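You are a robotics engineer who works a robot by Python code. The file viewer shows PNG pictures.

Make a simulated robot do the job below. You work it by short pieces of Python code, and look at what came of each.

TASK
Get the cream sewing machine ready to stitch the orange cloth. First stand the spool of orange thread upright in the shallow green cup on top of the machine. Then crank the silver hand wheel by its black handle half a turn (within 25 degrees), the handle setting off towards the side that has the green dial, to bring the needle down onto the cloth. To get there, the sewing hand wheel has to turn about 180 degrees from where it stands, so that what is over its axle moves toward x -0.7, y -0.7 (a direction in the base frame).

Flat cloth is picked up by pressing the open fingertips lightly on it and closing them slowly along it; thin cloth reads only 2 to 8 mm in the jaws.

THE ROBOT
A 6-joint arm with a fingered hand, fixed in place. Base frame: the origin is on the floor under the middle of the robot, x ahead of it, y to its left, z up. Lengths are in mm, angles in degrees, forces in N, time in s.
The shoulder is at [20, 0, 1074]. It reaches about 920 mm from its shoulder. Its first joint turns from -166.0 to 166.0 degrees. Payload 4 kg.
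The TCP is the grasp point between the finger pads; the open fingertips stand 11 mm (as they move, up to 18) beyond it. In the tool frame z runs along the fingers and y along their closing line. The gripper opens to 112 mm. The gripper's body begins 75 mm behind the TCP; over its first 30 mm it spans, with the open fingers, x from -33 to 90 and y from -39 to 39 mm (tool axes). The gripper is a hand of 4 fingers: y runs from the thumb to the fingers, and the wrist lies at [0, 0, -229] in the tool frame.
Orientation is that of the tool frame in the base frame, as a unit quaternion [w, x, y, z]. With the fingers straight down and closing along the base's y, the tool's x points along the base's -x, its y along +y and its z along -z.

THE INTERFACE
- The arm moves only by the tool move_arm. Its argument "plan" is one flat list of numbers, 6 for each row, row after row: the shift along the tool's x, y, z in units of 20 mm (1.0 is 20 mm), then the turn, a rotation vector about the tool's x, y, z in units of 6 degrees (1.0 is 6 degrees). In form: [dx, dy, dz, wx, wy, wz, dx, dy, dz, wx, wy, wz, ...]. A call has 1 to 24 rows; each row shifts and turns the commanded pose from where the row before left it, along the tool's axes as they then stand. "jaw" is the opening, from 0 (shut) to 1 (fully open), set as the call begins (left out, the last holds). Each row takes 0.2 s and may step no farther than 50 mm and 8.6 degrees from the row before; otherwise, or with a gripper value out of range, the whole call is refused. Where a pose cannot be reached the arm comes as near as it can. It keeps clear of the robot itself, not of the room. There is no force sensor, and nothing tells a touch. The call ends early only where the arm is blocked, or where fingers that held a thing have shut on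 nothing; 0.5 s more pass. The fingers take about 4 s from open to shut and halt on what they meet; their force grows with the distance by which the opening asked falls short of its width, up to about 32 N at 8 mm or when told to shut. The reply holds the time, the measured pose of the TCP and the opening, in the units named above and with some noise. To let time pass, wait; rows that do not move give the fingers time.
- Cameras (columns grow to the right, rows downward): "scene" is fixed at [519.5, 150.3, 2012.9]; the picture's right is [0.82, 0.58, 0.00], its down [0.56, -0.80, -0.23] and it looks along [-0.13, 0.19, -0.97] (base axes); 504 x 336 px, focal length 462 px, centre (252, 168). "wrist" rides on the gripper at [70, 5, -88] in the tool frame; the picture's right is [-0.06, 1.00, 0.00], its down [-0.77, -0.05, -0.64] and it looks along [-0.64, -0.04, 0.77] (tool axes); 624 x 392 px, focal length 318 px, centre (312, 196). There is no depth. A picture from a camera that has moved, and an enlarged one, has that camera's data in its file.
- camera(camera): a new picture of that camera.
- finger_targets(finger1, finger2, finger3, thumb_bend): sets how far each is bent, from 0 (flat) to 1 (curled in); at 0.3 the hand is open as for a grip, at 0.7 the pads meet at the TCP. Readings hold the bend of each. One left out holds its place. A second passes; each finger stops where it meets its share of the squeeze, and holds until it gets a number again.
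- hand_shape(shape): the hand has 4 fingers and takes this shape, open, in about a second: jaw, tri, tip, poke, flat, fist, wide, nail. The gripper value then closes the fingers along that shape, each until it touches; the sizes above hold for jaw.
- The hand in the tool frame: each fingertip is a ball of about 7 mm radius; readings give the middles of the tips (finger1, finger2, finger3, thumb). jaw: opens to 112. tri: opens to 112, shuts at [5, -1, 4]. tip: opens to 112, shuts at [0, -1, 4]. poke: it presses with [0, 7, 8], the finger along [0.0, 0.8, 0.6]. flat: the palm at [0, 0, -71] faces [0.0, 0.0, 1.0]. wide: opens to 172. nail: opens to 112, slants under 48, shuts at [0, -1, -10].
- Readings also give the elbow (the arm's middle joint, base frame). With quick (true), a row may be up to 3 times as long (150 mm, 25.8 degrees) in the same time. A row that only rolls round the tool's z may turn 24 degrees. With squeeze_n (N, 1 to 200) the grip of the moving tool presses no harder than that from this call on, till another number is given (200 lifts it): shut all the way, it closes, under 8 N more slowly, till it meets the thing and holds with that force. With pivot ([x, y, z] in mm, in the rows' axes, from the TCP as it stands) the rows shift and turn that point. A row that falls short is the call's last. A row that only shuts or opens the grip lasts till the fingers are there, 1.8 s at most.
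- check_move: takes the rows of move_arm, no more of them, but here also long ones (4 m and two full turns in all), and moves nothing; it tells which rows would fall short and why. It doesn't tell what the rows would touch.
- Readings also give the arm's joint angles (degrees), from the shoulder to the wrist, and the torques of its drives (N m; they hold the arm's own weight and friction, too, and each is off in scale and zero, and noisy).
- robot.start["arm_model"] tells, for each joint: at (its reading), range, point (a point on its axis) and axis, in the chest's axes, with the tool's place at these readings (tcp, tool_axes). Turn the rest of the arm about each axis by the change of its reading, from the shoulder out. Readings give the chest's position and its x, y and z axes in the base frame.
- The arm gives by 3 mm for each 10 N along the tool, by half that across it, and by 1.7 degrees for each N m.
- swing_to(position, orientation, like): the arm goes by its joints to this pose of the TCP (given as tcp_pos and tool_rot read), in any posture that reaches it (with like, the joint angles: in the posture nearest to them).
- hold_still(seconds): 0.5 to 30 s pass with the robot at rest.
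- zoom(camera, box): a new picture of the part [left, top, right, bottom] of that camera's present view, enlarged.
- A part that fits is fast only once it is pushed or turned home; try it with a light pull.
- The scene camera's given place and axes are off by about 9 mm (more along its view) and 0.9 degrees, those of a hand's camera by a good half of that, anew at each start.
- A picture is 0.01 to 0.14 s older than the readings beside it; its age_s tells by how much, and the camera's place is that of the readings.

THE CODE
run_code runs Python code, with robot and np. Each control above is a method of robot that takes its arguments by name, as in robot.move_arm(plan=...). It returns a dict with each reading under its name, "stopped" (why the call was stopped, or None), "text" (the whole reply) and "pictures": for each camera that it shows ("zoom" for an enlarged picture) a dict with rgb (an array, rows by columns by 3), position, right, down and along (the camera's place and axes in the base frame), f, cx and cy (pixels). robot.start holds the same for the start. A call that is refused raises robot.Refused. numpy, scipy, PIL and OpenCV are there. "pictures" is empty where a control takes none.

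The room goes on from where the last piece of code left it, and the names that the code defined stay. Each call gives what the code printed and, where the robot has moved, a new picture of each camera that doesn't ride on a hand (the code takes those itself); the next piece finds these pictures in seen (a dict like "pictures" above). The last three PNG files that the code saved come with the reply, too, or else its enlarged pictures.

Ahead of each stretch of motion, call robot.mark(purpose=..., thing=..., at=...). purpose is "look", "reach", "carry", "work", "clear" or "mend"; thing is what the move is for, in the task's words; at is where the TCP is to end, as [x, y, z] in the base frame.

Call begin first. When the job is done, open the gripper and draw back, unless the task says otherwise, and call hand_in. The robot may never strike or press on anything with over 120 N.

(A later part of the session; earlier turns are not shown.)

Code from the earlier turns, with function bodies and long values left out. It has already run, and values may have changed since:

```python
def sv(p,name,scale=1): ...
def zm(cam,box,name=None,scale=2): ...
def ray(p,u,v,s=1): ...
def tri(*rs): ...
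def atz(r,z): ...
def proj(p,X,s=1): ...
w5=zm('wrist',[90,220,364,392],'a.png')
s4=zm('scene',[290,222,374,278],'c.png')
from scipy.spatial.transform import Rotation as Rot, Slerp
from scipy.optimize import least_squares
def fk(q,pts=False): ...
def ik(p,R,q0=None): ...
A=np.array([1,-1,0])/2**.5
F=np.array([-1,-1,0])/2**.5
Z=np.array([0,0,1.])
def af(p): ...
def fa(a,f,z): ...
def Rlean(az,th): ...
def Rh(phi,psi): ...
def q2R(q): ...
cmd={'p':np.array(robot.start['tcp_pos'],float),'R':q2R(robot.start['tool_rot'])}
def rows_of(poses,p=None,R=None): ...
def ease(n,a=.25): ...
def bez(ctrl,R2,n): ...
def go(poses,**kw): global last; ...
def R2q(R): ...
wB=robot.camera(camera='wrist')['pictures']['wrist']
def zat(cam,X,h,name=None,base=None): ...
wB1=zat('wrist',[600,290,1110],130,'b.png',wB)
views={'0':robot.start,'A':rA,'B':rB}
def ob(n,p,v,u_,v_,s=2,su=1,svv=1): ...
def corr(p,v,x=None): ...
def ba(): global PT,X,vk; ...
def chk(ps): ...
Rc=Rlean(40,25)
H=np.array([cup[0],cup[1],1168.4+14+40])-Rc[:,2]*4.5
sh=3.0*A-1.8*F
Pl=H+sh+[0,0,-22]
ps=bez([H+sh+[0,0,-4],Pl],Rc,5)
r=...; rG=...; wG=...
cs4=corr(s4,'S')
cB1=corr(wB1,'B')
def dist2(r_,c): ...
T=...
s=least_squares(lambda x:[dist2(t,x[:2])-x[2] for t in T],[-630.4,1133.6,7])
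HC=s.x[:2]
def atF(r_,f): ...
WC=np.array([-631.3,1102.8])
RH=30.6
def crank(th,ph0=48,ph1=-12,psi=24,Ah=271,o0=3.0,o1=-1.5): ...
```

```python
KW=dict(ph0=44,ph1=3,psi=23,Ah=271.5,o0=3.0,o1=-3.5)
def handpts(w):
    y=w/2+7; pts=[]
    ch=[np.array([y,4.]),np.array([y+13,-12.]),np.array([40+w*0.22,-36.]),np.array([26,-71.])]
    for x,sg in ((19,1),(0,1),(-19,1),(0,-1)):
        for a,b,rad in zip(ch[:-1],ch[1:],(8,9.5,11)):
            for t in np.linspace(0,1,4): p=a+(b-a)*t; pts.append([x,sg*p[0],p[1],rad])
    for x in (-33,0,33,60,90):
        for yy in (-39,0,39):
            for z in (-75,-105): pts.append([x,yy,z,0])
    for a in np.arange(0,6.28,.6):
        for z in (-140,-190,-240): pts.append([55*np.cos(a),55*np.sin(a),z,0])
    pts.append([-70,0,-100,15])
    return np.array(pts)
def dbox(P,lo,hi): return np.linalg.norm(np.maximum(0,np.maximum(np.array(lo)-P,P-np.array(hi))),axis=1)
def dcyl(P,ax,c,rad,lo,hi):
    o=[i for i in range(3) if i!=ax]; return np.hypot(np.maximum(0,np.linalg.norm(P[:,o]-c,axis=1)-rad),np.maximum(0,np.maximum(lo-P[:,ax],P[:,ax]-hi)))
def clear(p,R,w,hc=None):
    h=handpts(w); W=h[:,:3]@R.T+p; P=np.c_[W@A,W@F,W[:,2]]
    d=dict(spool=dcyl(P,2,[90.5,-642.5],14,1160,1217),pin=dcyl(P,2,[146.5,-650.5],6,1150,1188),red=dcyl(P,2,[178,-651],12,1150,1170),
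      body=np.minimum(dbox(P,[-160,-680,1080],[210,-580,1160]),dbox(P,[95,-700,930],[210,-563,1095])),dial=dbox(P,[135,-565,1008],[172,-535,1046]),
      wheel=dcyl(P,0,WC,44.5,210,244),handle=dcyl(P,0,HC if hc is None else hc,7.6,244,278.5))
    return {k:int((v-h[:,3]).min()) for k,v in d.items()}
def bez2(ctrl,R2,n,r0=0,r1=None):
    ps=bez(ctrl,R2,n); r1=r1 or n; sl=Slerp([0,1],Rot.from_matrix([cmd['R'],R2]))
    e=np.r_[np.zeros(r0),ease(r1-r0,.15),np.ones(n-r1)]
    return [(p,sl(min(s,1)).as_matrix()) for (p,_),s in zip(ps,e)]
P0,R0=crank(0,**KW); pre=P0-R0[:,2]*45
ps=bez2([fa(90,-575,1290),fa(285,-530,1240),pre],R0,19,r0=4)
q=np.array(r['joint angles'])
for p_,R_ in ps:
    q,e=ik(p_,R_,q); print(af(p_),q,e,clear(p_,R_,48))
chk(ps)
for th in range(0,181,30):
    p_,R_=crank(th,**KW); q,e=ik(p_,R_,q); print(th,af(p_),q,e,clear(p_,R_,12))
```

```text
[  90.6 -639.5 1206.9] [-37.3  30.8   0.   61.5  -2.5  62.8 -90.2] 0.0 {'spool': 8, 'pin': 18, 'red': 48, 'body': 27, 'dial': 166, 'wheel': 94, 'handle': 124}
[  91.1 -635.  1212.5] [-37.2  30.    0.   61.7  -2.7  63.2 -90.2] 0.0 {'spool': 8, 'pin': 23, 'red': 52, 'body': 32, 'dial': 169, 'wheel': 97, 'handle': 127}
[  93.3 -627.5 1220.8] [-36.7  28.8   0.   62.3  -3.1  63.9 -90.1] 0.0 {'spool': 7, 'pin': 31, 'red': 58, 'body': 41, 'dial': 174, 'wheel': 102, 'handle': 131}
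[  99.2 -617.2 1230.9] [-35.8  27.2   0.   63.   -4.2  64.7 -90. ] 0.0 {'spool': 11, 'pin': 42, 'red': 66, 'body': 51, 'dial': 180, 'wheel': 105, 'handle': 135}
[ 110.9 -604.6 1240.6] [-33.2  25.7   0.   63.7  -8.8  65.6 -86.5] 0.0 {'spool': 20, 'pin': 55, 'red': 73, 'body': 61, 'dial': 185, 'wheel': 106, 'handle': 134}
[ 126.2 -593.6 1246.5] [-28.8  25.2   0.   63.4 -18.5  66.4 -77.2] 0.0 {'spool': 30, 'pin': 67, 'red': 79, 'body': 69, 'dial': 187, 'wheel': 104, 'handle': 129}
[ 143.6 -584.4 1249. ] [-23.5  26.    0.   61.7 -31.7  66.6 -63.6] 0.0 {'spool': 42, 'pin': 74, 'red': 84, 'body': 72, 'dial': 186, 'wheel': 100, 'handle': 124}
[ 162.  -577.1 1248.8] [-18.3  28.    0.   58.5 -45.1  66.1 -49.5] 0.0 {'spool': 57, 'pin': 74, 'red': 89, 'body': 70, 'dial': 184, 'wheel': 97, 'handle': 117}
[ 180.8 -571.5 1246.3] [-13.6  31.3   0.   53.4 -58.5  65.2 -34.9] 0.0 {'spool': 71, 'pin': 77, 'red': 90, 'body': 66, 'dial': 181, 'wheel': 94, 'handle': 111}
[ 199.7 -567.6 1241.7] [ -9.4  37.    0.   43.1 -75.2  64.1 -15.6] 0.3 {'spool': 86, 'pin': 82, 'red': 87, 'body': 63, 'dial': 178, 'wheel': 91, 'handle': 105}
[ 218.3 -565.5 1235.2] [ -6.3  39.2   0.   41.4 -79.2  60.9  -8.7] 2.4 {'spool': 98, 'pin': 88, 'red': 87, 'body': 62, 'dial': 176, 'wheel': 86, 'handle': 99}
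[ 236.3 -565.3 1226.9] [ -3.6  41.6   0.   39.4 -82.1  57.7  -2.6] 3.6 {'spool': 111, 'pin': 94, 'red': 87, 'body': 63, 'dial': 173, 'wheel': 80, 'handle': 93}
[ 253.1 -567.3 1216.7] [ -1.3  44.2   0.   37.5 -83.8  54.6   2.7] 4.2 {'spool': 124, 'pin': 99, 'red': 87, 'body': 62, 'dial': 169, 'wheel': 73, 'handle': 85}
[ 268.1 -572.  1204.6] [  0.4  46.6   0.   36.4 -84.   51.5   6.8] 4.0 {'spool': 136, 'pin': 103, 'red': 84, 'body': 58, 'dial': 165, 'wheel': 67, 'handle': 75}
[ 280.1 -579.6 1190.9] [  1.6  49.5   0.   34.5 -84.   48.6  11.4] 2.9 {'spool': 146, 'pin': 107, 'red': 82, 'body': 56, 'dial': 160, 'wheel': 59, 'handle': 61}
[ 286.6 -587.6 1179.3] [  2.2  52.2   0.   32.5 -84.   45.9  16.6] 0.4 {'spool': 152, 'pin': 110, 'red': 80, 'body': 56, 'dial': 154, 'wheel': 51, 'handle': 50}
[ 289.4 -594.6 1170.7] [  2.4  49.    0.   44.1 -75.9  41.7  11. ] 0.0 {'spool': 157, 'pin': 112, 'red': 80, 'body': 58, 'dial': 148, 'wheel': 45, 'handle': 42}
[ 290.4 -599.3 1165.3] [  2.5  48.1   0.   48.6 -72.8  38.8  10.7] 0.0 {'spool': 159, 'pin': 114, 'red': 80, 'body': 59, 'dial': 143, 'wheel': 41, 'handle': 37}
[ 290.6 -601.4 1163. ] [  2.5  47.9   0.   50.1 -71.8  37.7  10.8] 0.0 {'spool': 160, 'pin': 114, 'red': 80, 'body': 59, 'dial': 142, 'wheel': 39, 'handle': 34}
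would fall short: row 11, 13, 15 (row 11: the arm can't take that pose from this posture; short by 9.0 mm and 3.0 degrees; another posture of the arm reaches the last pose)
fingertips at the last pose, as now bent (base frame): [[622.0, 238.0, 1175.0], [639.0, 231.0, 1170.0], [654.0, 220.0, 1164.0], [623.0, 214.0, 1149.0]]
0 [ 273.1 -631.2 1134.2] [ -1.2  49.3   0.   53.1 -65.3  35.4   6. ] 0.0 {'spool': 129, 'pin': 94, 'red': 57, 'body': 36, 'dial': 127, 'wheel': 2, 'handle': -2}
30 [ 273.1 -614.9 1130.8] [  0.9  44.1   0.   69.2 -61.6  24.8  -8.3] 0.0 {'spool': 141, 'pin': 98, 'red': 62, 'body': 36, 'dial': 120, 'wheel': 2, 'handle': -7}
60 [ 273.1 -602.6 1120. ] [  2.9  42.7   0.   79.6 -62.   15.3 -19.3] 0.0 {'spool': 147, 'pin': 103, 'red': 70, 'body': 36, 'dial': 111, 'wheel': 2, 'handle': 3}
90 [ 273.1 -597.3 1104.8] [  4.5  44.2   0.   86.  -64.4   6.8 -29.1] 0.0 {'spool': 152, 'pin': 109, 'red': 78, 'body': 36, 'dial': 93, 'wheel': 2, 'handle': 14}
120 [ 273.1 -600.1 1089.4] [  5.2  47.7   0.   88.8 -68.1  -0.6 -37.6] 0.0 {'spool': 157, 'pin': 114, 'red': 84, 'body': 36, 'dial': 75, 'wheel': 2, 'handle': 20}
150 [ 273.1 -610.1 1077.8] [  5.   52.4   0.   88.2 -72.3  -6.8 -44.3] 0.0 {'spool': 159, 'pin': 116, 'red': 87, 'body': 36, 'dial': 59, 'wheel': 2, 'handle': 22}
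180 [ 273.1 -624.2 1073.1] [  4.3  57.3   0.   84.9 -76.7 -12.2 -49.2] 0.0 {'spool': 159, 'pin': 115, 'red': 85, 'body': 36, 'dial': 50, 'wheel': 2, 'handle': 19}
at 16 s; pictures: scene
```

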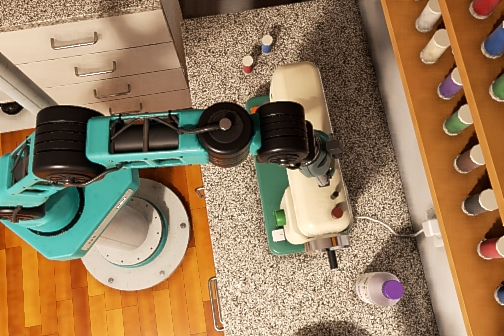

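```python
from math import comb
def jbez(ctrlposes,n,q0):
    allp=[(cmd['p'],cmd['R'])]+ctrlposes; Q=[];q=np.array(q0)
    for p_,R_ in allp:
        q,e=ik(p_,R_,q); assert e<.5,(q,e); Q.append(q)
    k=len(Q)-1; ts=np.linspace(0,1,200); QQ=sum(np.outer(comb(k,i)*ts**i*(1-ts)**(k-i),Q[i]) for i in range(k+1))
    FK=[fk(x) for x in QQ]
    d=[np.hypot(np.linalg.norm(b[0]-a[0])/35,np.degrees(Rot.from_matrix(a[1].T@b[1]).magnitude())/8) for a,b in zip(FK[:-1],FK[1:])]
    L=np.r_[0,np.cumsum(d)];L/=L[-1]; out=[]
    for s in ease(n,.15):
        p_,R_=fk(np.array([np.interp(s,L,QQ[:,j]) for j in range(7)])); out.append((p_,Rot.from_matrix(R_).as_matrix()))
    out[-1]=ctrlposes[-1]; return out
back=Pl+38*F+26*Z
ps1=bez([back],Rc,3); chk(ps1)
save=dict(cmd); cmd['p']=back
ps2=jbez([(pre-R0[:,2]*35,R0),(pre,R0)],16,r['joint angles']); cmd.update(save)
q=np.array(r['joint angles'])
for p_,R_ in ps1+ps2:
    q,e=ik(p_,R_,q); print(af(p_),q,e,clear(p_,R_,48))
chk(ps1+ps2)
```

```text
every row is in reach
fingertips at the last pose, as now bent (base frame): [[471.0, 363.0, 1219.0], [483.0, 375.0, 1226.0], [497.0, 385.0, 1235.0], [502.0, 351.0, 1228.0]]
[  90.6 -630.3 1212.1] [-37.2  29.1   0.   63.4  -2.6  62.5 -90.3] 0.0 {'spool': 8, 'pin': 25, 'red': 53, 'body': 32, 'dial': 167, 'wheel': 98, 'handle': 128}
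[  90.6 -614.6 1222.8] [-36.9  26.4   0.   66.   -2.9  62.6 -90.3] 0.0 {'spool': 10, 'pin': 41, 'red': 66, 'body': 43, 'dial': 172, 'wheel': 106, 'handle': 136}
[  90.6 -603.5 1230.5] [-36.7  24.5   0.   67.7  -3.1  62.8 -90.3] 0.0 {'spool': 18, 'pin': 53, 'red': 76, 'body': 50, 'dial': 177, 'wheel': 113, 'handle': 143}
[  94.6 -606.9 1229.7] [-35.9  24.9   0.   67.2  -4.5  62.4 -88.3] 0.0 {'spool': 14, 'pin': 49, 'red': 72, 'body': 50, 'dial': 176, 'wheel': 109, 'handle': 139}
[ 105.3 -615.3 1227.7] [-33.9  26.1   0.   66.1  -8.1  61.3 -83.1] 0.0 {'spool': 6, 'pin': 40, 'red': 61, 'body': 49, 'dial': 174, 'wheel': 98, 'handle': 127}
[ 121.5 -626.2 1224.4] [-30.8  27.8   0.   64.4 -13.6  59.6 -75.4] 0.0 {'spool': 0, 'pin': 29, 'red': 46, 'body': 48, 'dial': 171, 'wheel': 83, 'handle': 111}
[ 138.1 -635.2 1221. ] [-27.8  29.6   0.   62.7 -19.1  57.9 -67.5] 0.0 {'spool': -5, 'pin': 25, 'red': 35, 'body': 43, 'dial': 168, 'wheel': 69, 'handle': 95}
[ 154.8 -642.  1217.4] [-24.7  31.3   0.   61.  -24.6  56.1 -59.7] 0.0 {'spool': 2, 'pin': 27, 'red': 27, 'body': 37, 'dial': 165, 'wheel': 56, 'handle': 80}
[ 171.6 -646.6 1213.6] [-21.7  33.1   0.   59.3 -30.1  54.3 -51.8] 0.0 {'spool': 15, 'pin': 17, 'red': 23, 'body': 31, 'dial': 162, 'wheel': 45, 'handle': 66}
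[ 188.2 -648.8 1209.6] [-18.6  34.9   0.   57.7 -35.6  52.6 -43.9] 0.0 {'spool': 32, 'pin': 16, 'red': 25, 'body': 24, 'dial': 160, 'wheel': 37, 'handle': 53}
[ 204.5 -648.7 1205.3] [-15.6  36.6   0.   56.1 -41.   50.8 -36. ] 0.0 {'spool': 50, 'pin': 21, 'red': 33, 'body': 22, 'dial': 157, 'wheel': 31, 'handle': 41}
[ 220.3 -646.2 1201. ] [-12.6  38.4   0.   54.5 -46.4  49.  -28.3] 0.0 {'spool': 68, 'pin': 32, 'red': 32, 'body': 26, 'dial': 155, 'wheel': 24, 'handle': 31}
[ 235.4 -641.4 1196.4] [ -9.6  40.1   0.   53.1 -51.6  47.2 -20.7] 0.0 {'spool': 86, 'pin': 46, 'red': 33, 'body': 34, 'dial': 153, 'wheel': 19, 'handle': 25}
[ 249.7 -634.6 1191.7] [ -6.7  41.8   0.   51.7 -56.7  45.4 -13.3] 0.0 {'spool': 104, 'pin': 61, 'red': 39, 'body': 40, 'dial': 152, 'wheel': 20, 'handle': 21}
[ 263.  -626.  1186.7] [ -3.9  43.5   0.   50.5 -61.6  43.6  -6.1] 0.0 {'spool': 122, 'pin': 76, 'red': 50, 'body': 43, 'dial': 150, 'wheel': 25, 'handle': 20}
[ 275.2 -616.  1181.4] [ -1.3  45.1   0.   49.4 -66.2  41.7   0.9] 0.0 {'spool': 137, 'pin': 92, 'red': 62, 'body': 50, 'dial': 149, 'wheel': 32, 'handle': 24}
[ 285.9 -605.4 1175.1] [  1.2  46.7   0.   48.8 -70.4  39.8   7.3] 0.0 {'spool': 152, 'pin': 107, 'red': 75, 'body': 58, 'dial': 148, 'wheel': 39, 'handle': 32}
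[ 291.4 -599.7 1168.5] [  2.6  47.7   0.   49.  -72.4  38.3  10.9] 0.0 {'spool': 160, 'pin': 115, 'red': 82, 'body': 62, 'dial': 146, 'wheel': 42, 'handle': 37}
[ 290.6 -601.4 1163. ] [  2.5  47.9   0.   50.1 -71.8  37.7  10.8] 0.0 {'spool': 160, 'pin': 114, 'red': 80, 'body': 59, 'dial': 142, 'wheel': 39, 'handle': 34}
every row is in reach
fingertips at the last pose, as now bent (base frame): [[622.0, 238.0, 1175.0], [639.0, 231.0, 1170.0], [654.0, 220.0, 1164.0], [623.0, 214.0, 1149.0]]
at 16 s; pictures: scene
```

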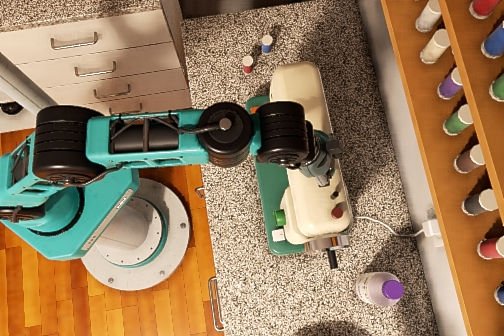

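```python
back=Pl+40*F+32*Z
robot.mark(purpose='clear',thing='spool of orange thread',at=[float(v) for v in back])
r=go([(Pl,Rc)],jaw=0.44)
assert r['grip_width']>44
r=go(bez([back],Rc,3)); rH=r
wH=robot.camera(camera='wrist')['pictures']['wrist']; sv(wH,'a.png',2)
Rm=Slerp([0,1],Rot.from_matrix([Rc,R0]))(.4).as_matrix()
ps2=jbez([(fa(170,-560,1235),Rm),(pre-R0[:,2]*35,R0),(pre,R0)],16,r['joint angles'])
q=np.array(r['joint angles'])
for p_,R_ in ps2:
    q,e=ik(p_,R_,q); print(af(p_),q,e,clear(p_,R_,48))
chk(ps2)
```

```text
clock: 17.7
tcp_pos: [518.1, 389.7, 1203.8]
tool_rot: [0.203, -0.336, 0.917, 0.074]
grip_width: 47.9
shape: jaw
bend: [0.53, 0.53, 0.53, 0.53]
fingertips: [[19.5, 32.0, 3.9], [-0.5, 30.5, 4.4], [-19.2, 31.0, 3.3], [-0.1, -32.7, 3.2]]
joint angles: [-37.3, 31.2, 0.0, 61.2, -2.4, 62.6, -90.5]
joint torques: [-0.04, -18.23, -0.14, -6.76, 0.06, -0.5, -0.14]
elbow: [202.8, 141.8, 1387.4]
joints allow a turn about the tool's z of: [260.0, -80.0]
chest position: [-0.0, -1.0, 1075.0]
chest axes: [[1.0, 0.0, 0.0], [0.0, 1.0, 0.0], [0.0, 0.0, 1.0]]
stopped None err [ 0.5  0.2 -0.7] [-0.1  0.   0.2]
clock: 18.7
tcp_pos: [489.7, 360.9, 1236.7]
tool_rot: [0.203, -0.336, 0.917, 0.074]
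grip_width: 48.4
shape: jaw
bend: [0.53, 0.53, 0.53, 0.52]
fingertips: [[19.3, 30.2, 5.1], [-0.5, 30.5, 4.4], [-18.9, 31.2, 5.4], [-0.2, -32.9, 2.9]]
joint angles: [-36.6, 24.3, 0.0, 67.0, -3.2, 63.7, -90.4]
joint torques: [0.13, -15.92, -0.17, -7.16, -0.05, -0.34, -0.12]
elbow: [174.8, 115.2, 1413.5]
joints allow a turn about the tool's z of: [260.0, -80.0]
chest position: [0.1, -1.0, 1075.0]
chest axes: [[1.0, 0.0, -0.0001], [0.0, 1.0, 0.0], [0.0001, 0.0, 1.0]]
stopped None err [ 0.4 -0.3  0.2] [-0.1  0.   0.2]
[  94.9 -602.1 1236.3] [-35.5  24.4   0.   66.9  -5.6  63.5 -87.6] 0.0 {'spool': 21, 'pin': 57, 'red': 78, 'body': 57, 'dial': 181, 'wheel': 114, 'handle': 144}
[ 106.1 -603.7 1235.5] [-32.7  24.8   0.   66.5 -11.4  62.8 -81. ] 0.0 {'spool': 17, 'pin': 53, 'red': 71, 'body': 57, 'dial': 179, 'wheel': 105, 'handle': 134}
[ 122.3 -605.9 1233.8] [-28.8  25.8   0.   65.6 -19.3  61.5 -71.7] 0.0 {'spool': 14, 'pin': 49, 'red': 63, 'body': 57, 'dial': 175, 'wheel': 92, 'handle': 120}
[ 138.3 -607.8 1231.6] [-25.1  27.    0.   64.6 -26.5  60.1 -62.8] 0.0 {'spool': 16, 'pin': 50, 'red': 56, 'body': 53, 'dial': 170, 'wheel': 80, 'handle': 107}
[ 154.1 -609.2 1228.9] [-21.6  28.4   0.   63.3 -33.1  58.5 -54.2] 0.0 {'spool': 24, 'pin': 46, 'red': 52, 'body': 47, 'dial': 165, 'wheel': 70, 'handle': 94}
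[ 169.8 -609.9 1225.7] [-18.4  30.    0.   61.9 -39.2  56.8 -46. ] 0.0 {'spool': 32, 'pin': 42, 'red': 50, 'body': 42, 'dial': 161, 'wheel': 61, 'handle': 82}
[ 185.3 -610.  1222.1] [-15.3  31.7   0.   60.3 -44.8  55.1 -38. ] 0.0 {'spool': 44, 'pin': 41, 'red': 52, 'body': 36, 'dial': 157, 'wheel': 55, 'handle': 71}
[ 200.6 -609.3 1217.9] [-12.3  33.5   0.   58.7 -50.   53.2 -30.4] 0.0 {'spool': 57, 'pin': 42, 'red': 53, 'body': 32, 'dial': 155, 'wheel': 49, 'handle': 62}
[ 215.7 -607.8 1213.2] [ -9.5  35.4   0.   57.  -54.8  51.2 -23. ] 0.0 {'spool': 72, 'pin': 48, 'red': 50, 'body': 31, 'dial': 152, 'wheel': 45, 'handle': 55}
[ 230.6 -605.7 1207.9] [ -6.9  37.4   0.   55.3 -59.3  49.2 -15.9] 0.0 {'spool': 88, 'pin': 57, 'red': 50, 'body': 35, 'dial': 151, 'wheel': 40, 'handle': 51}
[ 245.1 -603.  1202. ] [ -4.3  39.5   0.   53.5 -63.3  47.1  -9.1] 0.0 {'spool': 105, 'pin': 69, 'red': 54, 'body': 41, 'dial': 150, 'wheel': 37, 'handle': 48}
[ 259.1 -600.1 1195.4] [ -2.   41.7   0.   51.9 -67.   44.9  -2.6] 0.0 {'spool': 121, 'pin': 82, 'red': 60, 'body': 50, 'dial': 150, 'wheel': 37, 'handle': 46}
[ 272.6 -597.2 1187.8] [  0.2  43.9   0.   50.3 -70.1  42.7   3.5] 0.0 {'spool': 137, 'pin': 96, 'red': 69, 'body': 54, 'dial': 149, 'wheel': 40, 'handle': 44}
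[ 285.1 -595.6 1178.3] [  2.   46.2   0.   49.1 -72.5  40.2   8.9] 0.0 {'spool': 153, 'pin': 109, 'red': 79, 'body': 59, 'dial': 149, 'wheel': 43, 'handle': 42}
[ 291.4 -597.6 1168.9] [  2.8  47.7   0.   49.1 -72.9  38.3  11.4] 0.0 {'spool': 161, 'pin': 116, 'red': 83, 'body': 62, 'dial': 146, 'wheel': 43, 'handle': 39}
[ 290.6 -601.4 1163. ] [  2.5  47.9   0.   50.1 -71.8  37.7  10.8] 0.0 {'spool': 160, 'pin': 114, 'red': 80, 'body': 59, 'dial': 142, 'wheel': 39, 'handle': 34}
every row is in reach
fingertips at the last pose, as now bent (base frame): [[631.0, 247.0, 1187.0], [647.0, 239.0, 1182.0], [663.0, 230.0, 1177.0], [615.0, 206.0, 1137.0]]
at 19 s; pictures: scene, a.png
```

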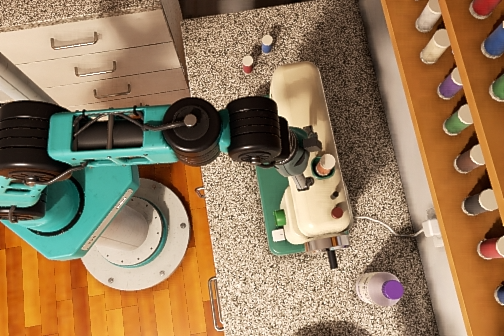

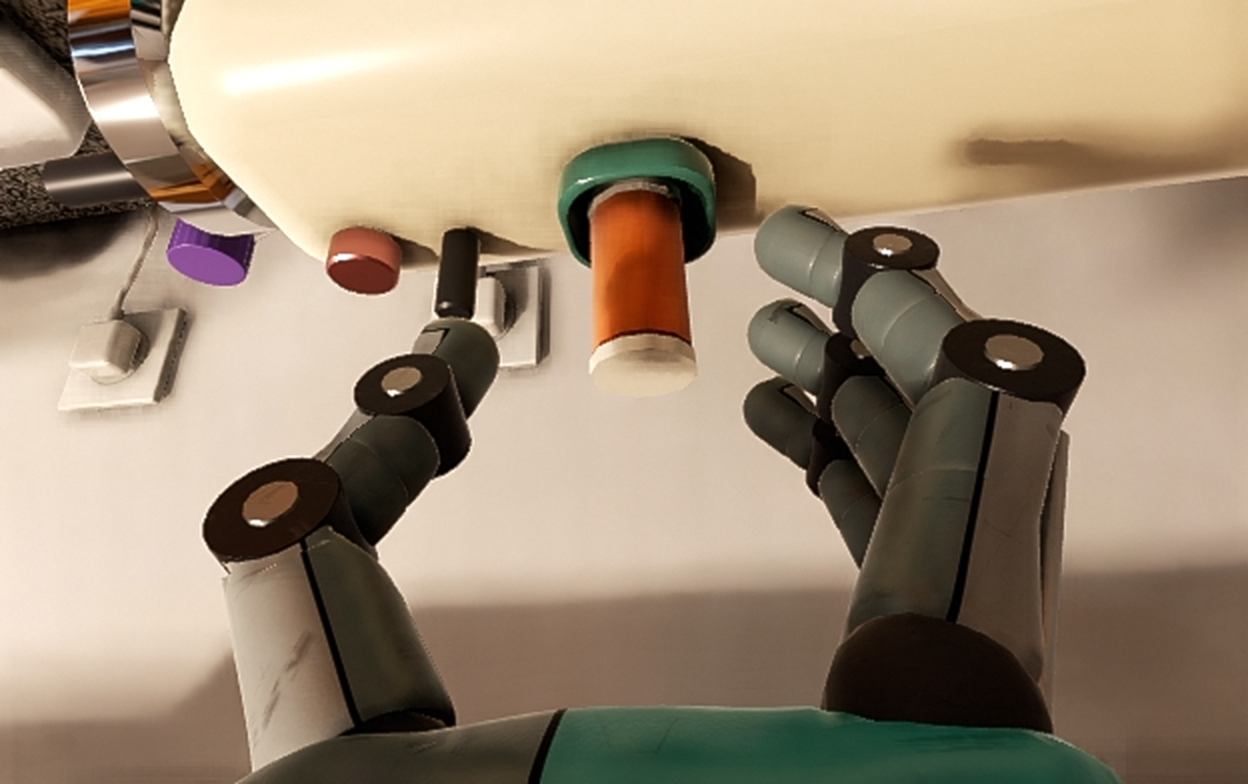

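```python
ps2=jbez([(fa(165,-548,1238),Rm),(pre-R0[:,2]*35,R0),(pre,R0)],16,r['joint angles'])
print(min(min(clear(p_,R_,48).values()) for p_,R_ in ps2))
robot.mark(purpose='reach',thing='black handle of the silver hand wheel',at=[float(v) for v in P0])
if chk(ps2):
    r=go(ps2,jaw=0.34); rI=r
    wI=robot.camera(camera='wrist')['pictures']['wrist']; sv(wI,'a.png',2)
    wI1=zat('wrist',fa(260,-631,1125),180,'b.png',wI)
    print(proj(corr(wI1,r),fa(278.5,*HC),2),proj(corr(wI1,r),fa(244,*HC),2))
```

```text
17
every row is in reach
fingertips at the last pose, as now bent (base frame): [[631.0, 247.0, 1187.0], [647.0, 239.0, 1181.0], [663.0, 230.0, 1176.0], [615.0, 206.0, 1137.0]]
clock: 22.3
tcp_pos: [629.6, 219.0, 1162.9]
tool_rot: [-0.023, 0.275, 0.863, 0.424]
grip_width: 38.0
shape: jaw
bend: [0.57, 0.57, 0.57, 0.57]
fingertips: [[18.8, 26.3, 4.0], [0.4, 25.6, 4.0], [-19.8, 25.5, 4.0], [0.6, -27.9, 3.2]]
joint angles: [2.4, 47.4, 0.0, 51.6, -71.0, 37.2, 9.7]
joint torques: [-0.54, -21.78, -0.37, -5.93, -0.11, -0.73, -0.14]
elbow: [333.4, -12.7, 1312.1]
joints allow a turn about the tool's z of: [160.0, -180.0]
chest position: [-0.0, -1.0, 1075.0]
chest axes: [[1.0, 0.0, 0.0], [0.0, 1.0, 0.0], [0.0, 0.0, 1.0]]
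stopped None err [-1.1 -0.7 -0.1] [ 0.   0.1 -0.2]
[698.2 568.1] [678.5 233.3]
at 22 s; pictures: scene, a.png, b.png
```

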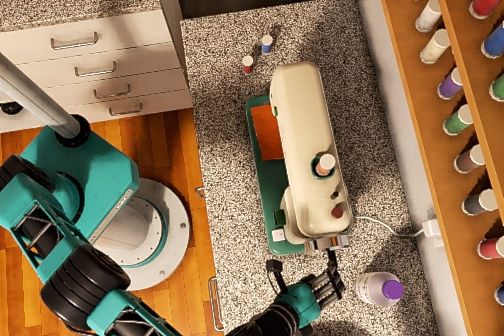

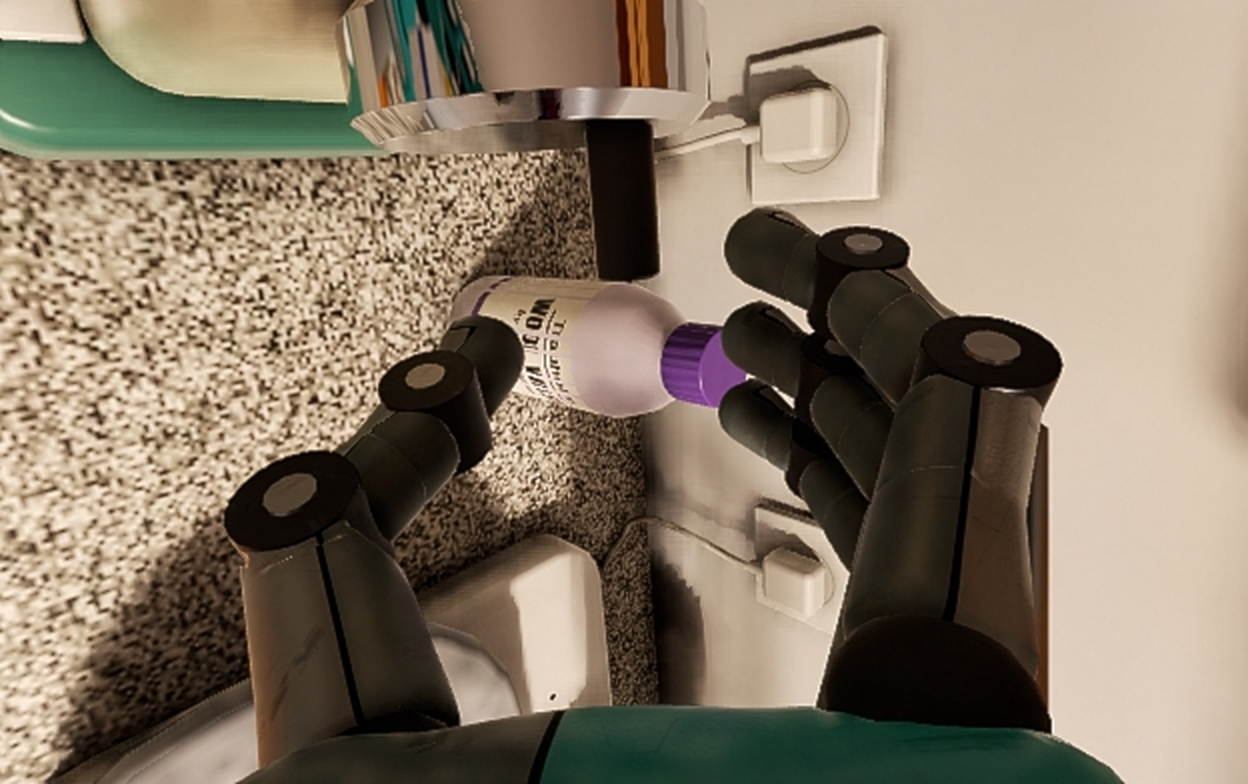

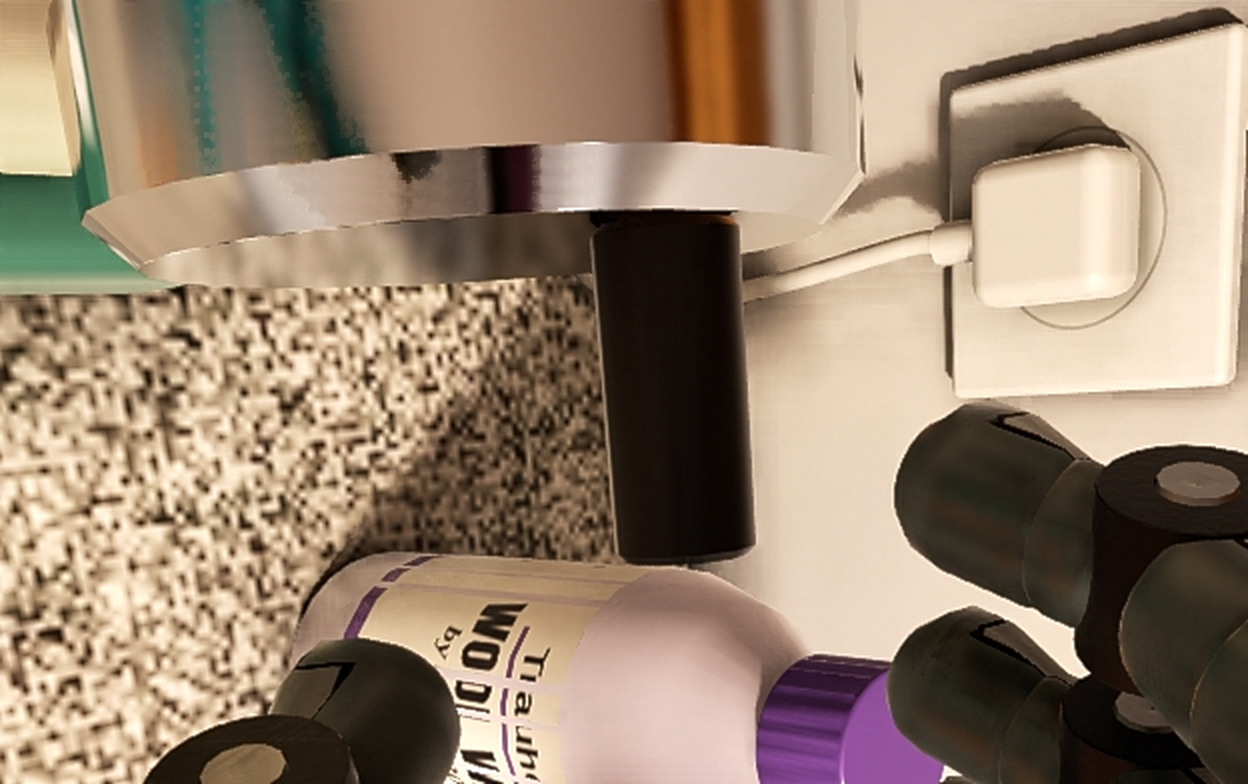

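```python
views['I']=rI; views['H']=rH
ob('tip',wI1,'I',686,551); ob('red',wH,'H',362,276); ob('pin',wH,'H',455,311)
ob('hb',wI1,'I',665,221);ob('hb',wB1,'B',476,535);ob('hb',s4,'S',493,339)
ba()
cs4=corr(s4,'S'); cB1=corr(wB1,'B'); cI1=corr(wI1,'I')
T=[ray(cs4,169,248,2),ray(cs4,187,362,2),ray(cs4,704,156,2),ray(cs4,724,270,2),ray(cB1,503,62,2),ray(cB1,622,62,2),ray(cB1,513,629,2),ray(cB1,640,627,2),ray(cI1,81,218,2),ray(cI1,864,175,2)]
s=least_squares(lambda x:[dist2(t,x[:2])-x[2] for t in T],[-625,1100,44]);print('wheel',s.x,s.fun); WC=s.x[:2]
HC=(af(PT['tip'])+af(PT['hb']))[1:]/2; RH=np.linalg.norm(HC-WC); print(HC,RH,np.degrees(np.arctan2(*(HC-WC))))
KW['Ah']=af(PT['hb'])[0]+27.5
P0,R0=crank(0,**KW); ps=bez([P0],R0,4); cr=[crank(180*s,**KW) for s in ease(20,.15)]
chk(ps+cr); print(af(P0))
sI=zm('scene',[270,225,396,309],'a.png')
```

```text
scene [ 3.9 -4.6 11.   0.2  0.   0.5] wrist [ 2.6 -1.4 -5.1 -0.5 -0.2 -0.1] [0.8 0.5 2.  0.1 0.1 0.1] cost 24.36175621012801 max 1.5487138607130653
bs [204.6 661.5 927.8] [-323.1 -612.5  927.8] [1.9 4.9 6.9]
cap [ 766.4  293.3 1073.1] [ 334.5 -749.3 1073.1] [1.6 1.5 1.6]
cloth [384.7 384.4 939.4] [   0.2 -543.9  939.4] [1.1 1.4 1.6]
cloth2 [281.9 476.  943.8] [-137.3 -535.9  943.8] [1.2 1.7 2.9]
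cup [ 515.9  391.3 1169.3] [  88.2 -641.5 1169.3] [1.4 1.1 1.6]
dot2 [ 523.6  277.2 1027.9] [ 174.3 -566.3 1027.9] [1.2 1.4 1.6]
hb [ 618.3  273.8 1133.1] [ 243.6 -630.8 1133.1] [1.1 1.3 1.5]
pin [ 563.5  356.7 1187.3] [ 146.3 -650.7 1187.3] [1.  1.  1.4]
red [ 586.6  334.8 1169.3] [ 178.  -651.6 1169.3] [1.1 1.1 1.4]
rs [198.4 584.1 926.6] [-272.8 -553.3  926.6] [1.8 4.  7. ]
spool [527.1 168.9 932. ] [ 253.3 -492.1  932. ] [1.3 1.4 1.7]
sw [525.1 265.4 948. ] [ 183.7 -559.   948. ] [1.2 1.4 1.7]
tip [ 642.3  249.7 1133.2] [ 277.6 -630.7 1133.2] [1.2 1.2 1.5]
wheel [-631.6 1102.7   44.3] [-0.3  0.3  0.4 -0.3  0.2 -0.2 -0.1  0.2 -0.1 -0.2]
[-630.8 1133.2] 30.507157977071355 1.531053376652988
every row is in reach
fingertips at the last pose, as now bent (base frame): [[619.0, 261.0, 1099.0], [637.0, 254.0, 1098.0], [655.0, 247.0, 1098.0], [635.0, 251.0, 1045.0]]
[ 272.7 -631.4 1134. ]
(336, 504, 3) {'position': array([ 519.5,  150.3, 2012.9]), 'right': array([0.8, 0.6, 0. ]), 'down': array([ 0.6, -0.8, -0.2]), 'along': array([-0.1,  0.2, -1. ]), 'f': 1846.3, 'cx': -72.0, 'cy': -228.0, 'age_s': 0.105}
at 22 s; pictures: scene, a.png
```

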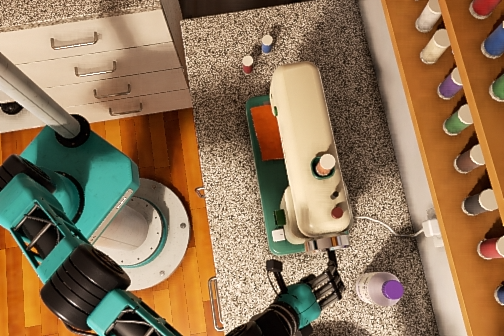

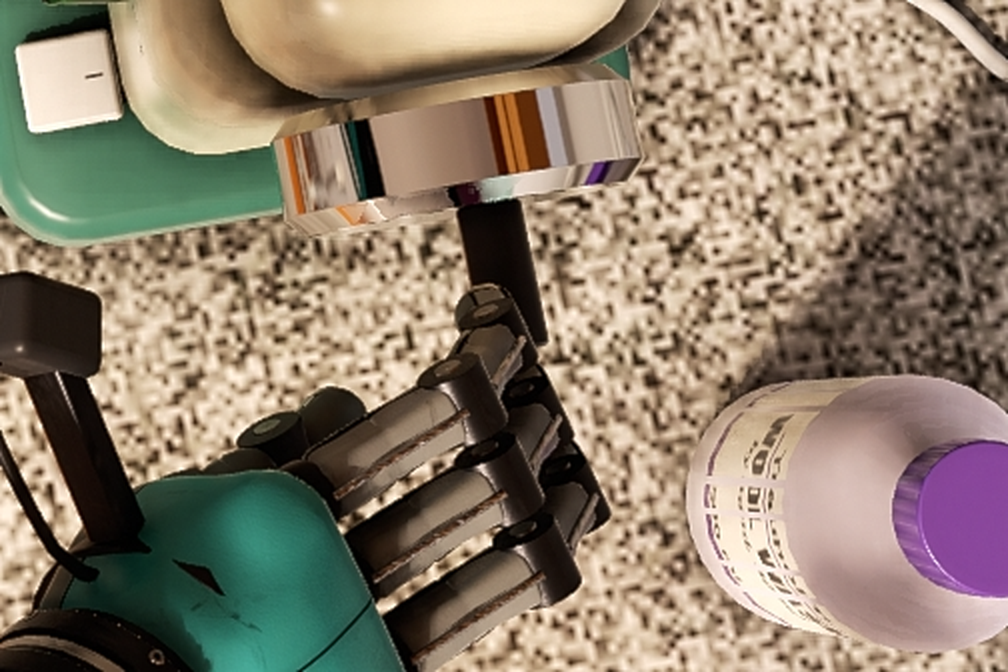

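```python
robot.mark(purpose='reach',thing='black handle of the silver hand wheel',at=[float(v) for v in P0])
r=go(ps); rJ=r
wJ=zm('wrist',[160,40,480,240],'a.png'); sJ=zm('scene',[290,228,374,284],'b.png')
```

```text
clock: 23.6
tcp_pos: [637.5, 253.9, 1133.6]
tool_rot: [-0.023, 0.275, 0.863, 0.424]
grip_width: 38.0
shape: jaw
bend: [0.57, 0.57, 0.57, 0.57]
fingertips: [[18.8, 26.3, 4.0], [0.4, 25.6, 4.0], [-19.8, 25.5, 4.0], [0.6, -27.9, 3.2]]
joint angles: [-1.3, 48.8, 0.0, 54.3, -64.6, 35.0, 5.2]
joint torques: [-0.03, -22.45, -0.19, -6.23, -0.19, -0.83, -0.21]
elbow: [338.5, 6.8, 1304.4]
joints allow a turn about the tool's z of: [160.0, -170.0]
chest position: [-0.0, -1.0, 1075.0]
chest axes: [[1.0, 0.0, 0.0], [0.0, 1.0, 0.0], [0.0, 0.0, 1.0]]
stopped None err [-1.8  0.2 -0.4] [ 0.   0.1 -0.2]
(392, 624, 3) {'position': array([ 564.7,  222.6, 1212.3]), 'right': array([0.5, 0.5, 0.7]), 'down': array([ 0.5, -0.9,  0.2]), 'along': array([ 0.7,  0.3, -0.7]), 'f': 620.3, 'cx': 296.4, 'cy': 305.2, 'age_s': 0.032}
(336, 504, 3) {'position': array([ 519.5,  150.3, 2012.9]), 'right': array([0.8, 0.6, 0. ]), 'down': array([ 0.6, -0.8, -0.2]), 'along': array([-0.1,  0.2, -1. ]), 'f': 2769.5, 'cx': -228.0, 'cy': -360.0, 'age_s': 0.072}
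at 24 s; pictures: scene, a.png, b.png
```

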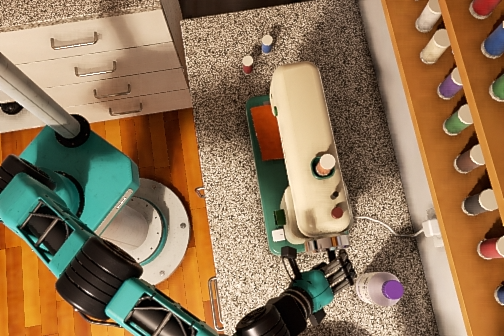

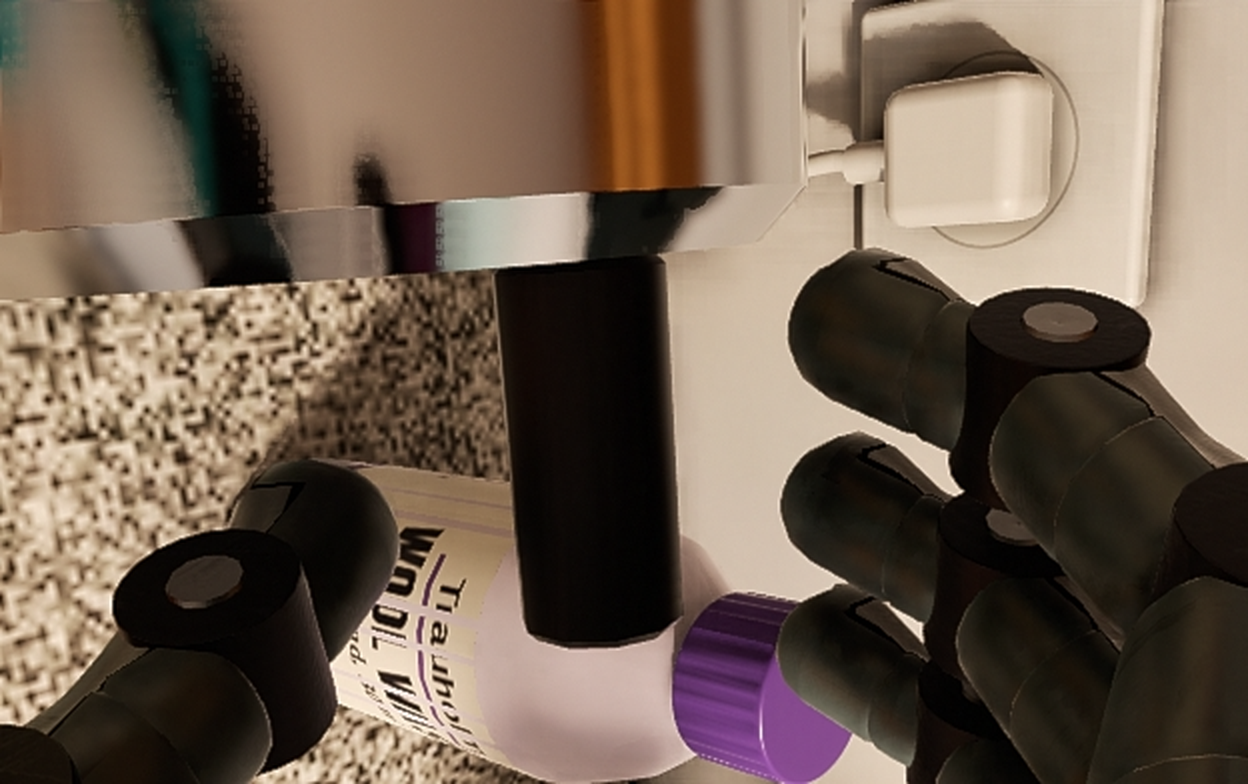

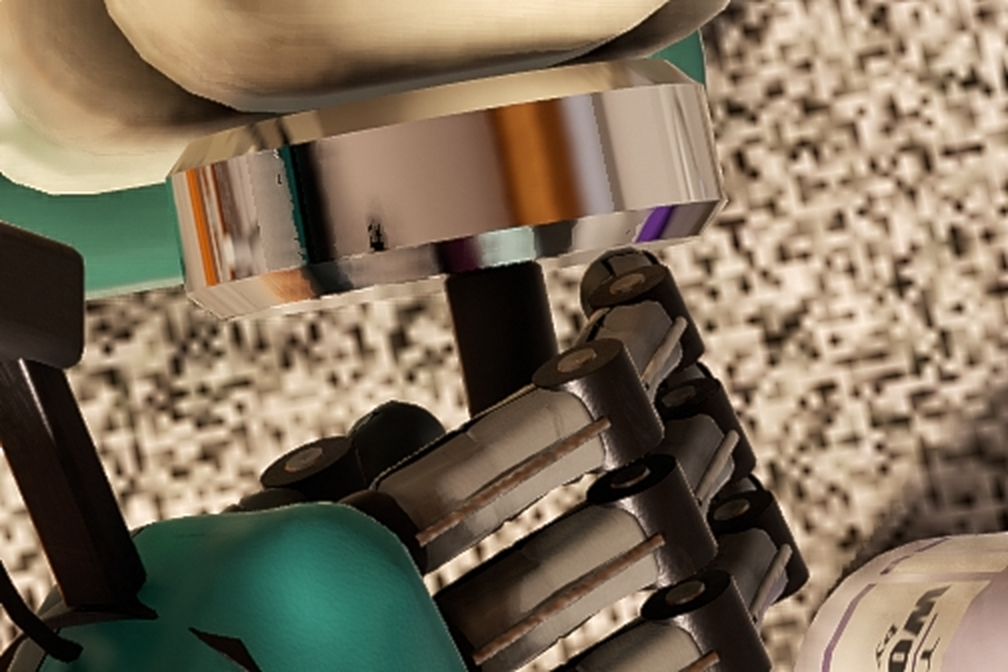

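```python
KW['Ah']+=1.5
P0,R0=crank(0,**KW)
r=go([(P0,R0)],jaw=0.0,squeeze_n=12); rK=r
wK=zm('wrist',[160,40,480,240],'a.png'); sK=zm('scene',[290,228,374,284],'b.png')
```

```text
clock: 24.3
tcp_pos: [639.3, 253.6, 1132.5]
tool_rot: [-0.023, 0.275, 0.863, 0.424]
grip_width: 24.0
shape: jaw
bend: [0.61, 0.61, 0.61, 0.62]
fingertips: [[18.9, 18.7, 4.3], [0.2, 19.0, 4.1], [-19.6, 19.1, 3.8], [-0.5, -20.4, 2.9]]
joint angles: [-1.3, 49.2, 0.0, 53.6, -64.9, 35.2, 5.6]
joint torques: [-0.16, -22.0, -0.24, -5.9, -0.22, -0.73, -0.16]
elbow: [337.3, 8.1, 1297.7]
joints allow a turn about the tool's z of: [160.0, -180.0]
chest position: [-0.0, -1.0, 1075.0]
chest axes: [[1.0, 0.0, 0.0], [0.0, 1.0, 0.0], [0.0, 0.0, 1.0]]
stopped None err [-1.1  1.  -1.5] [ 0.   0.1 -0.2]
(392, 624, 3) {'position': array([ 565.8,  222. , 1210.9]), 'right': array([0.5, 0.5, 0.7]), 'down': array([ 0.5, -0.8,  0.2]), 'along': array([ 0.7,  0.3, -0.7]), 'f': 620.3, 'cx': 296.4, 'cy': 305.2, 'age_s': 0.036}
(336, 504, 3) {'position': array([ 519.5,  150.3, 2012.9]), 'right': array([0.8, 0.6, 0. ]), 'down': array([ 0.6, -0.8, -0.2]), 'along': array([-0.1,  0.2, -1. ]), 'f': 2769.5, 'cx': -228.0, 'cy': -360.0, 'age_s': 0.11}
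at 25 s; pictures: scene, a.png, b.png
```

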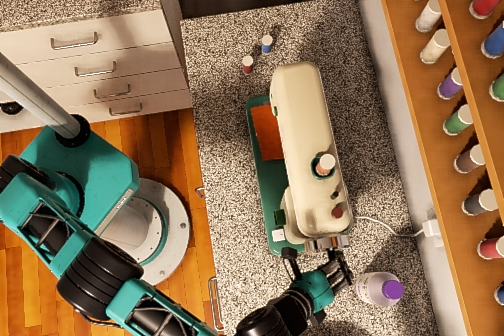

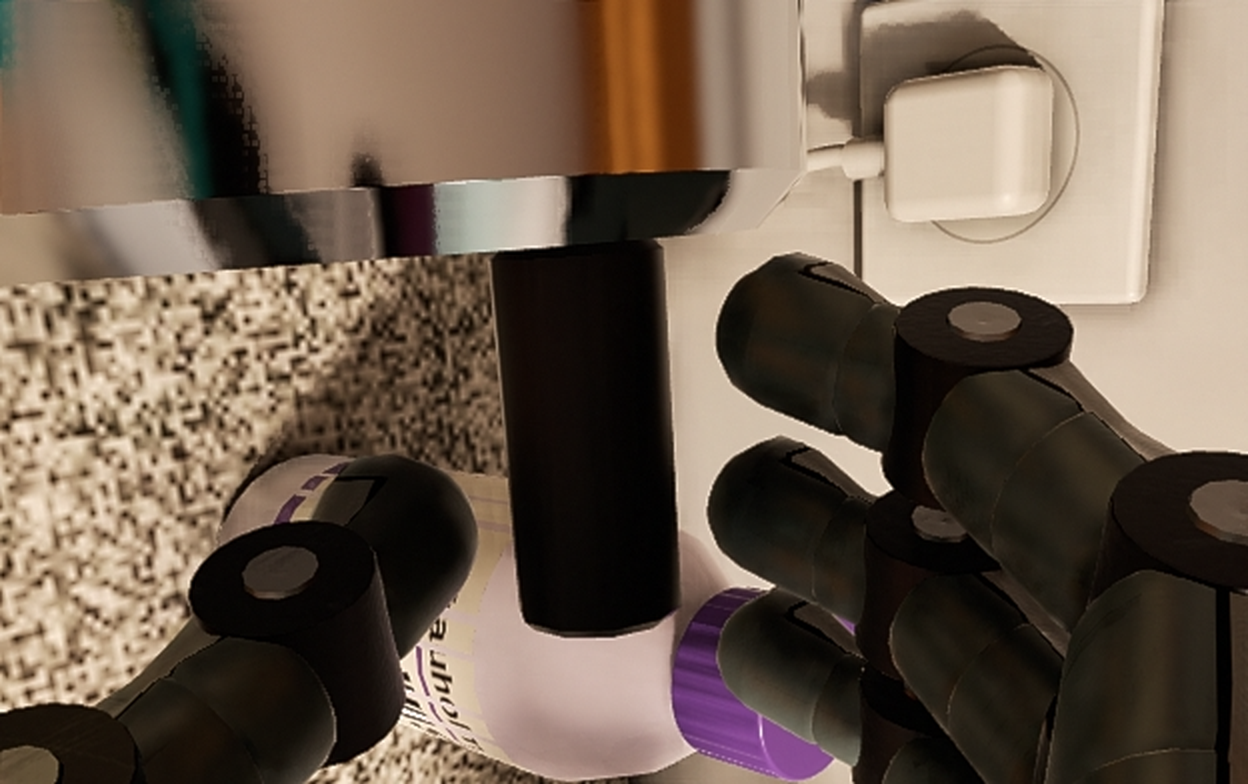

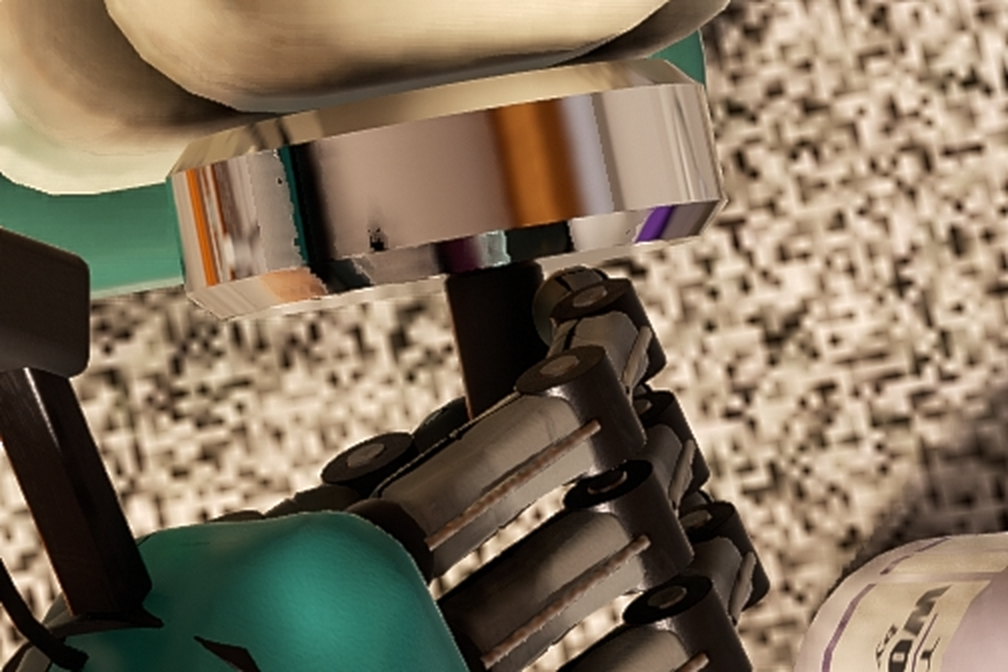

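```python
r=robot.hold_still(seconds=0.5); print(r['text']); rK=r
wK=zm('wrist',[160,40,480,240],'a.png'); sK=zm('scene',[290,228,374,284],'b.png')
```

```text
clock: 25.2
tcp_pos: [639.4, 253.8, 1132.3]
tool_rot: [-0.023, 0.275, 0.863, 0.424]
grip_width: 10.4
shape: jaw
bend: [0.64, 0.66, 0.69, 0.66]
fingertips: [[19.3, 13.5, 4.7], [-0.4, 11.8, 4.1], [-19.4, 8.6, 4.1], [-0.4, -13.6, 3.1]]
joint angles: [-1.3, 49.2, 0.0, 53.6, -64.8, 35.2, 5.5]
joint torques: [0.01, -22.28, -0.15, -5.71, -0.21, -0.79, -0.17]
elbow: [337.3, 8.1, 1297.7]
chest position: [-0.0, -1.0, 1075.0]
chest axes: [[1.0, 0.0, 0.0], [0.0, 1.0, 0.0], [0.0, 0.0, 1.0]]
(392, 624, 3) {'position': array([ 565.9,  222.2, 1210.6]), 'right': array([0.5, 0.5, 0.7]), 'down': array([ 0.5, -0.8,  0.2]), 'along': array([ 0.7,  0.3, -0.7]), 'f': 620.3, 'cx': 296.4, 'cy': 305.2, 'age_s': 0.046}
(336, 504, 3) {'position': array([ 519.5,  150.3, 2012.9]), 'right': array([0.8, 0.6, 0. ]), 'down': array([ 0.6, -0.8, -0.2]), 'along': array([-0.1,  0.2, -1. ]), 'f': 2769.5, 'cx': -228.0, 'cy': -360.0, 'age_s': 0.087}
at 25 s; pictures: scene, a.png, b.png
```

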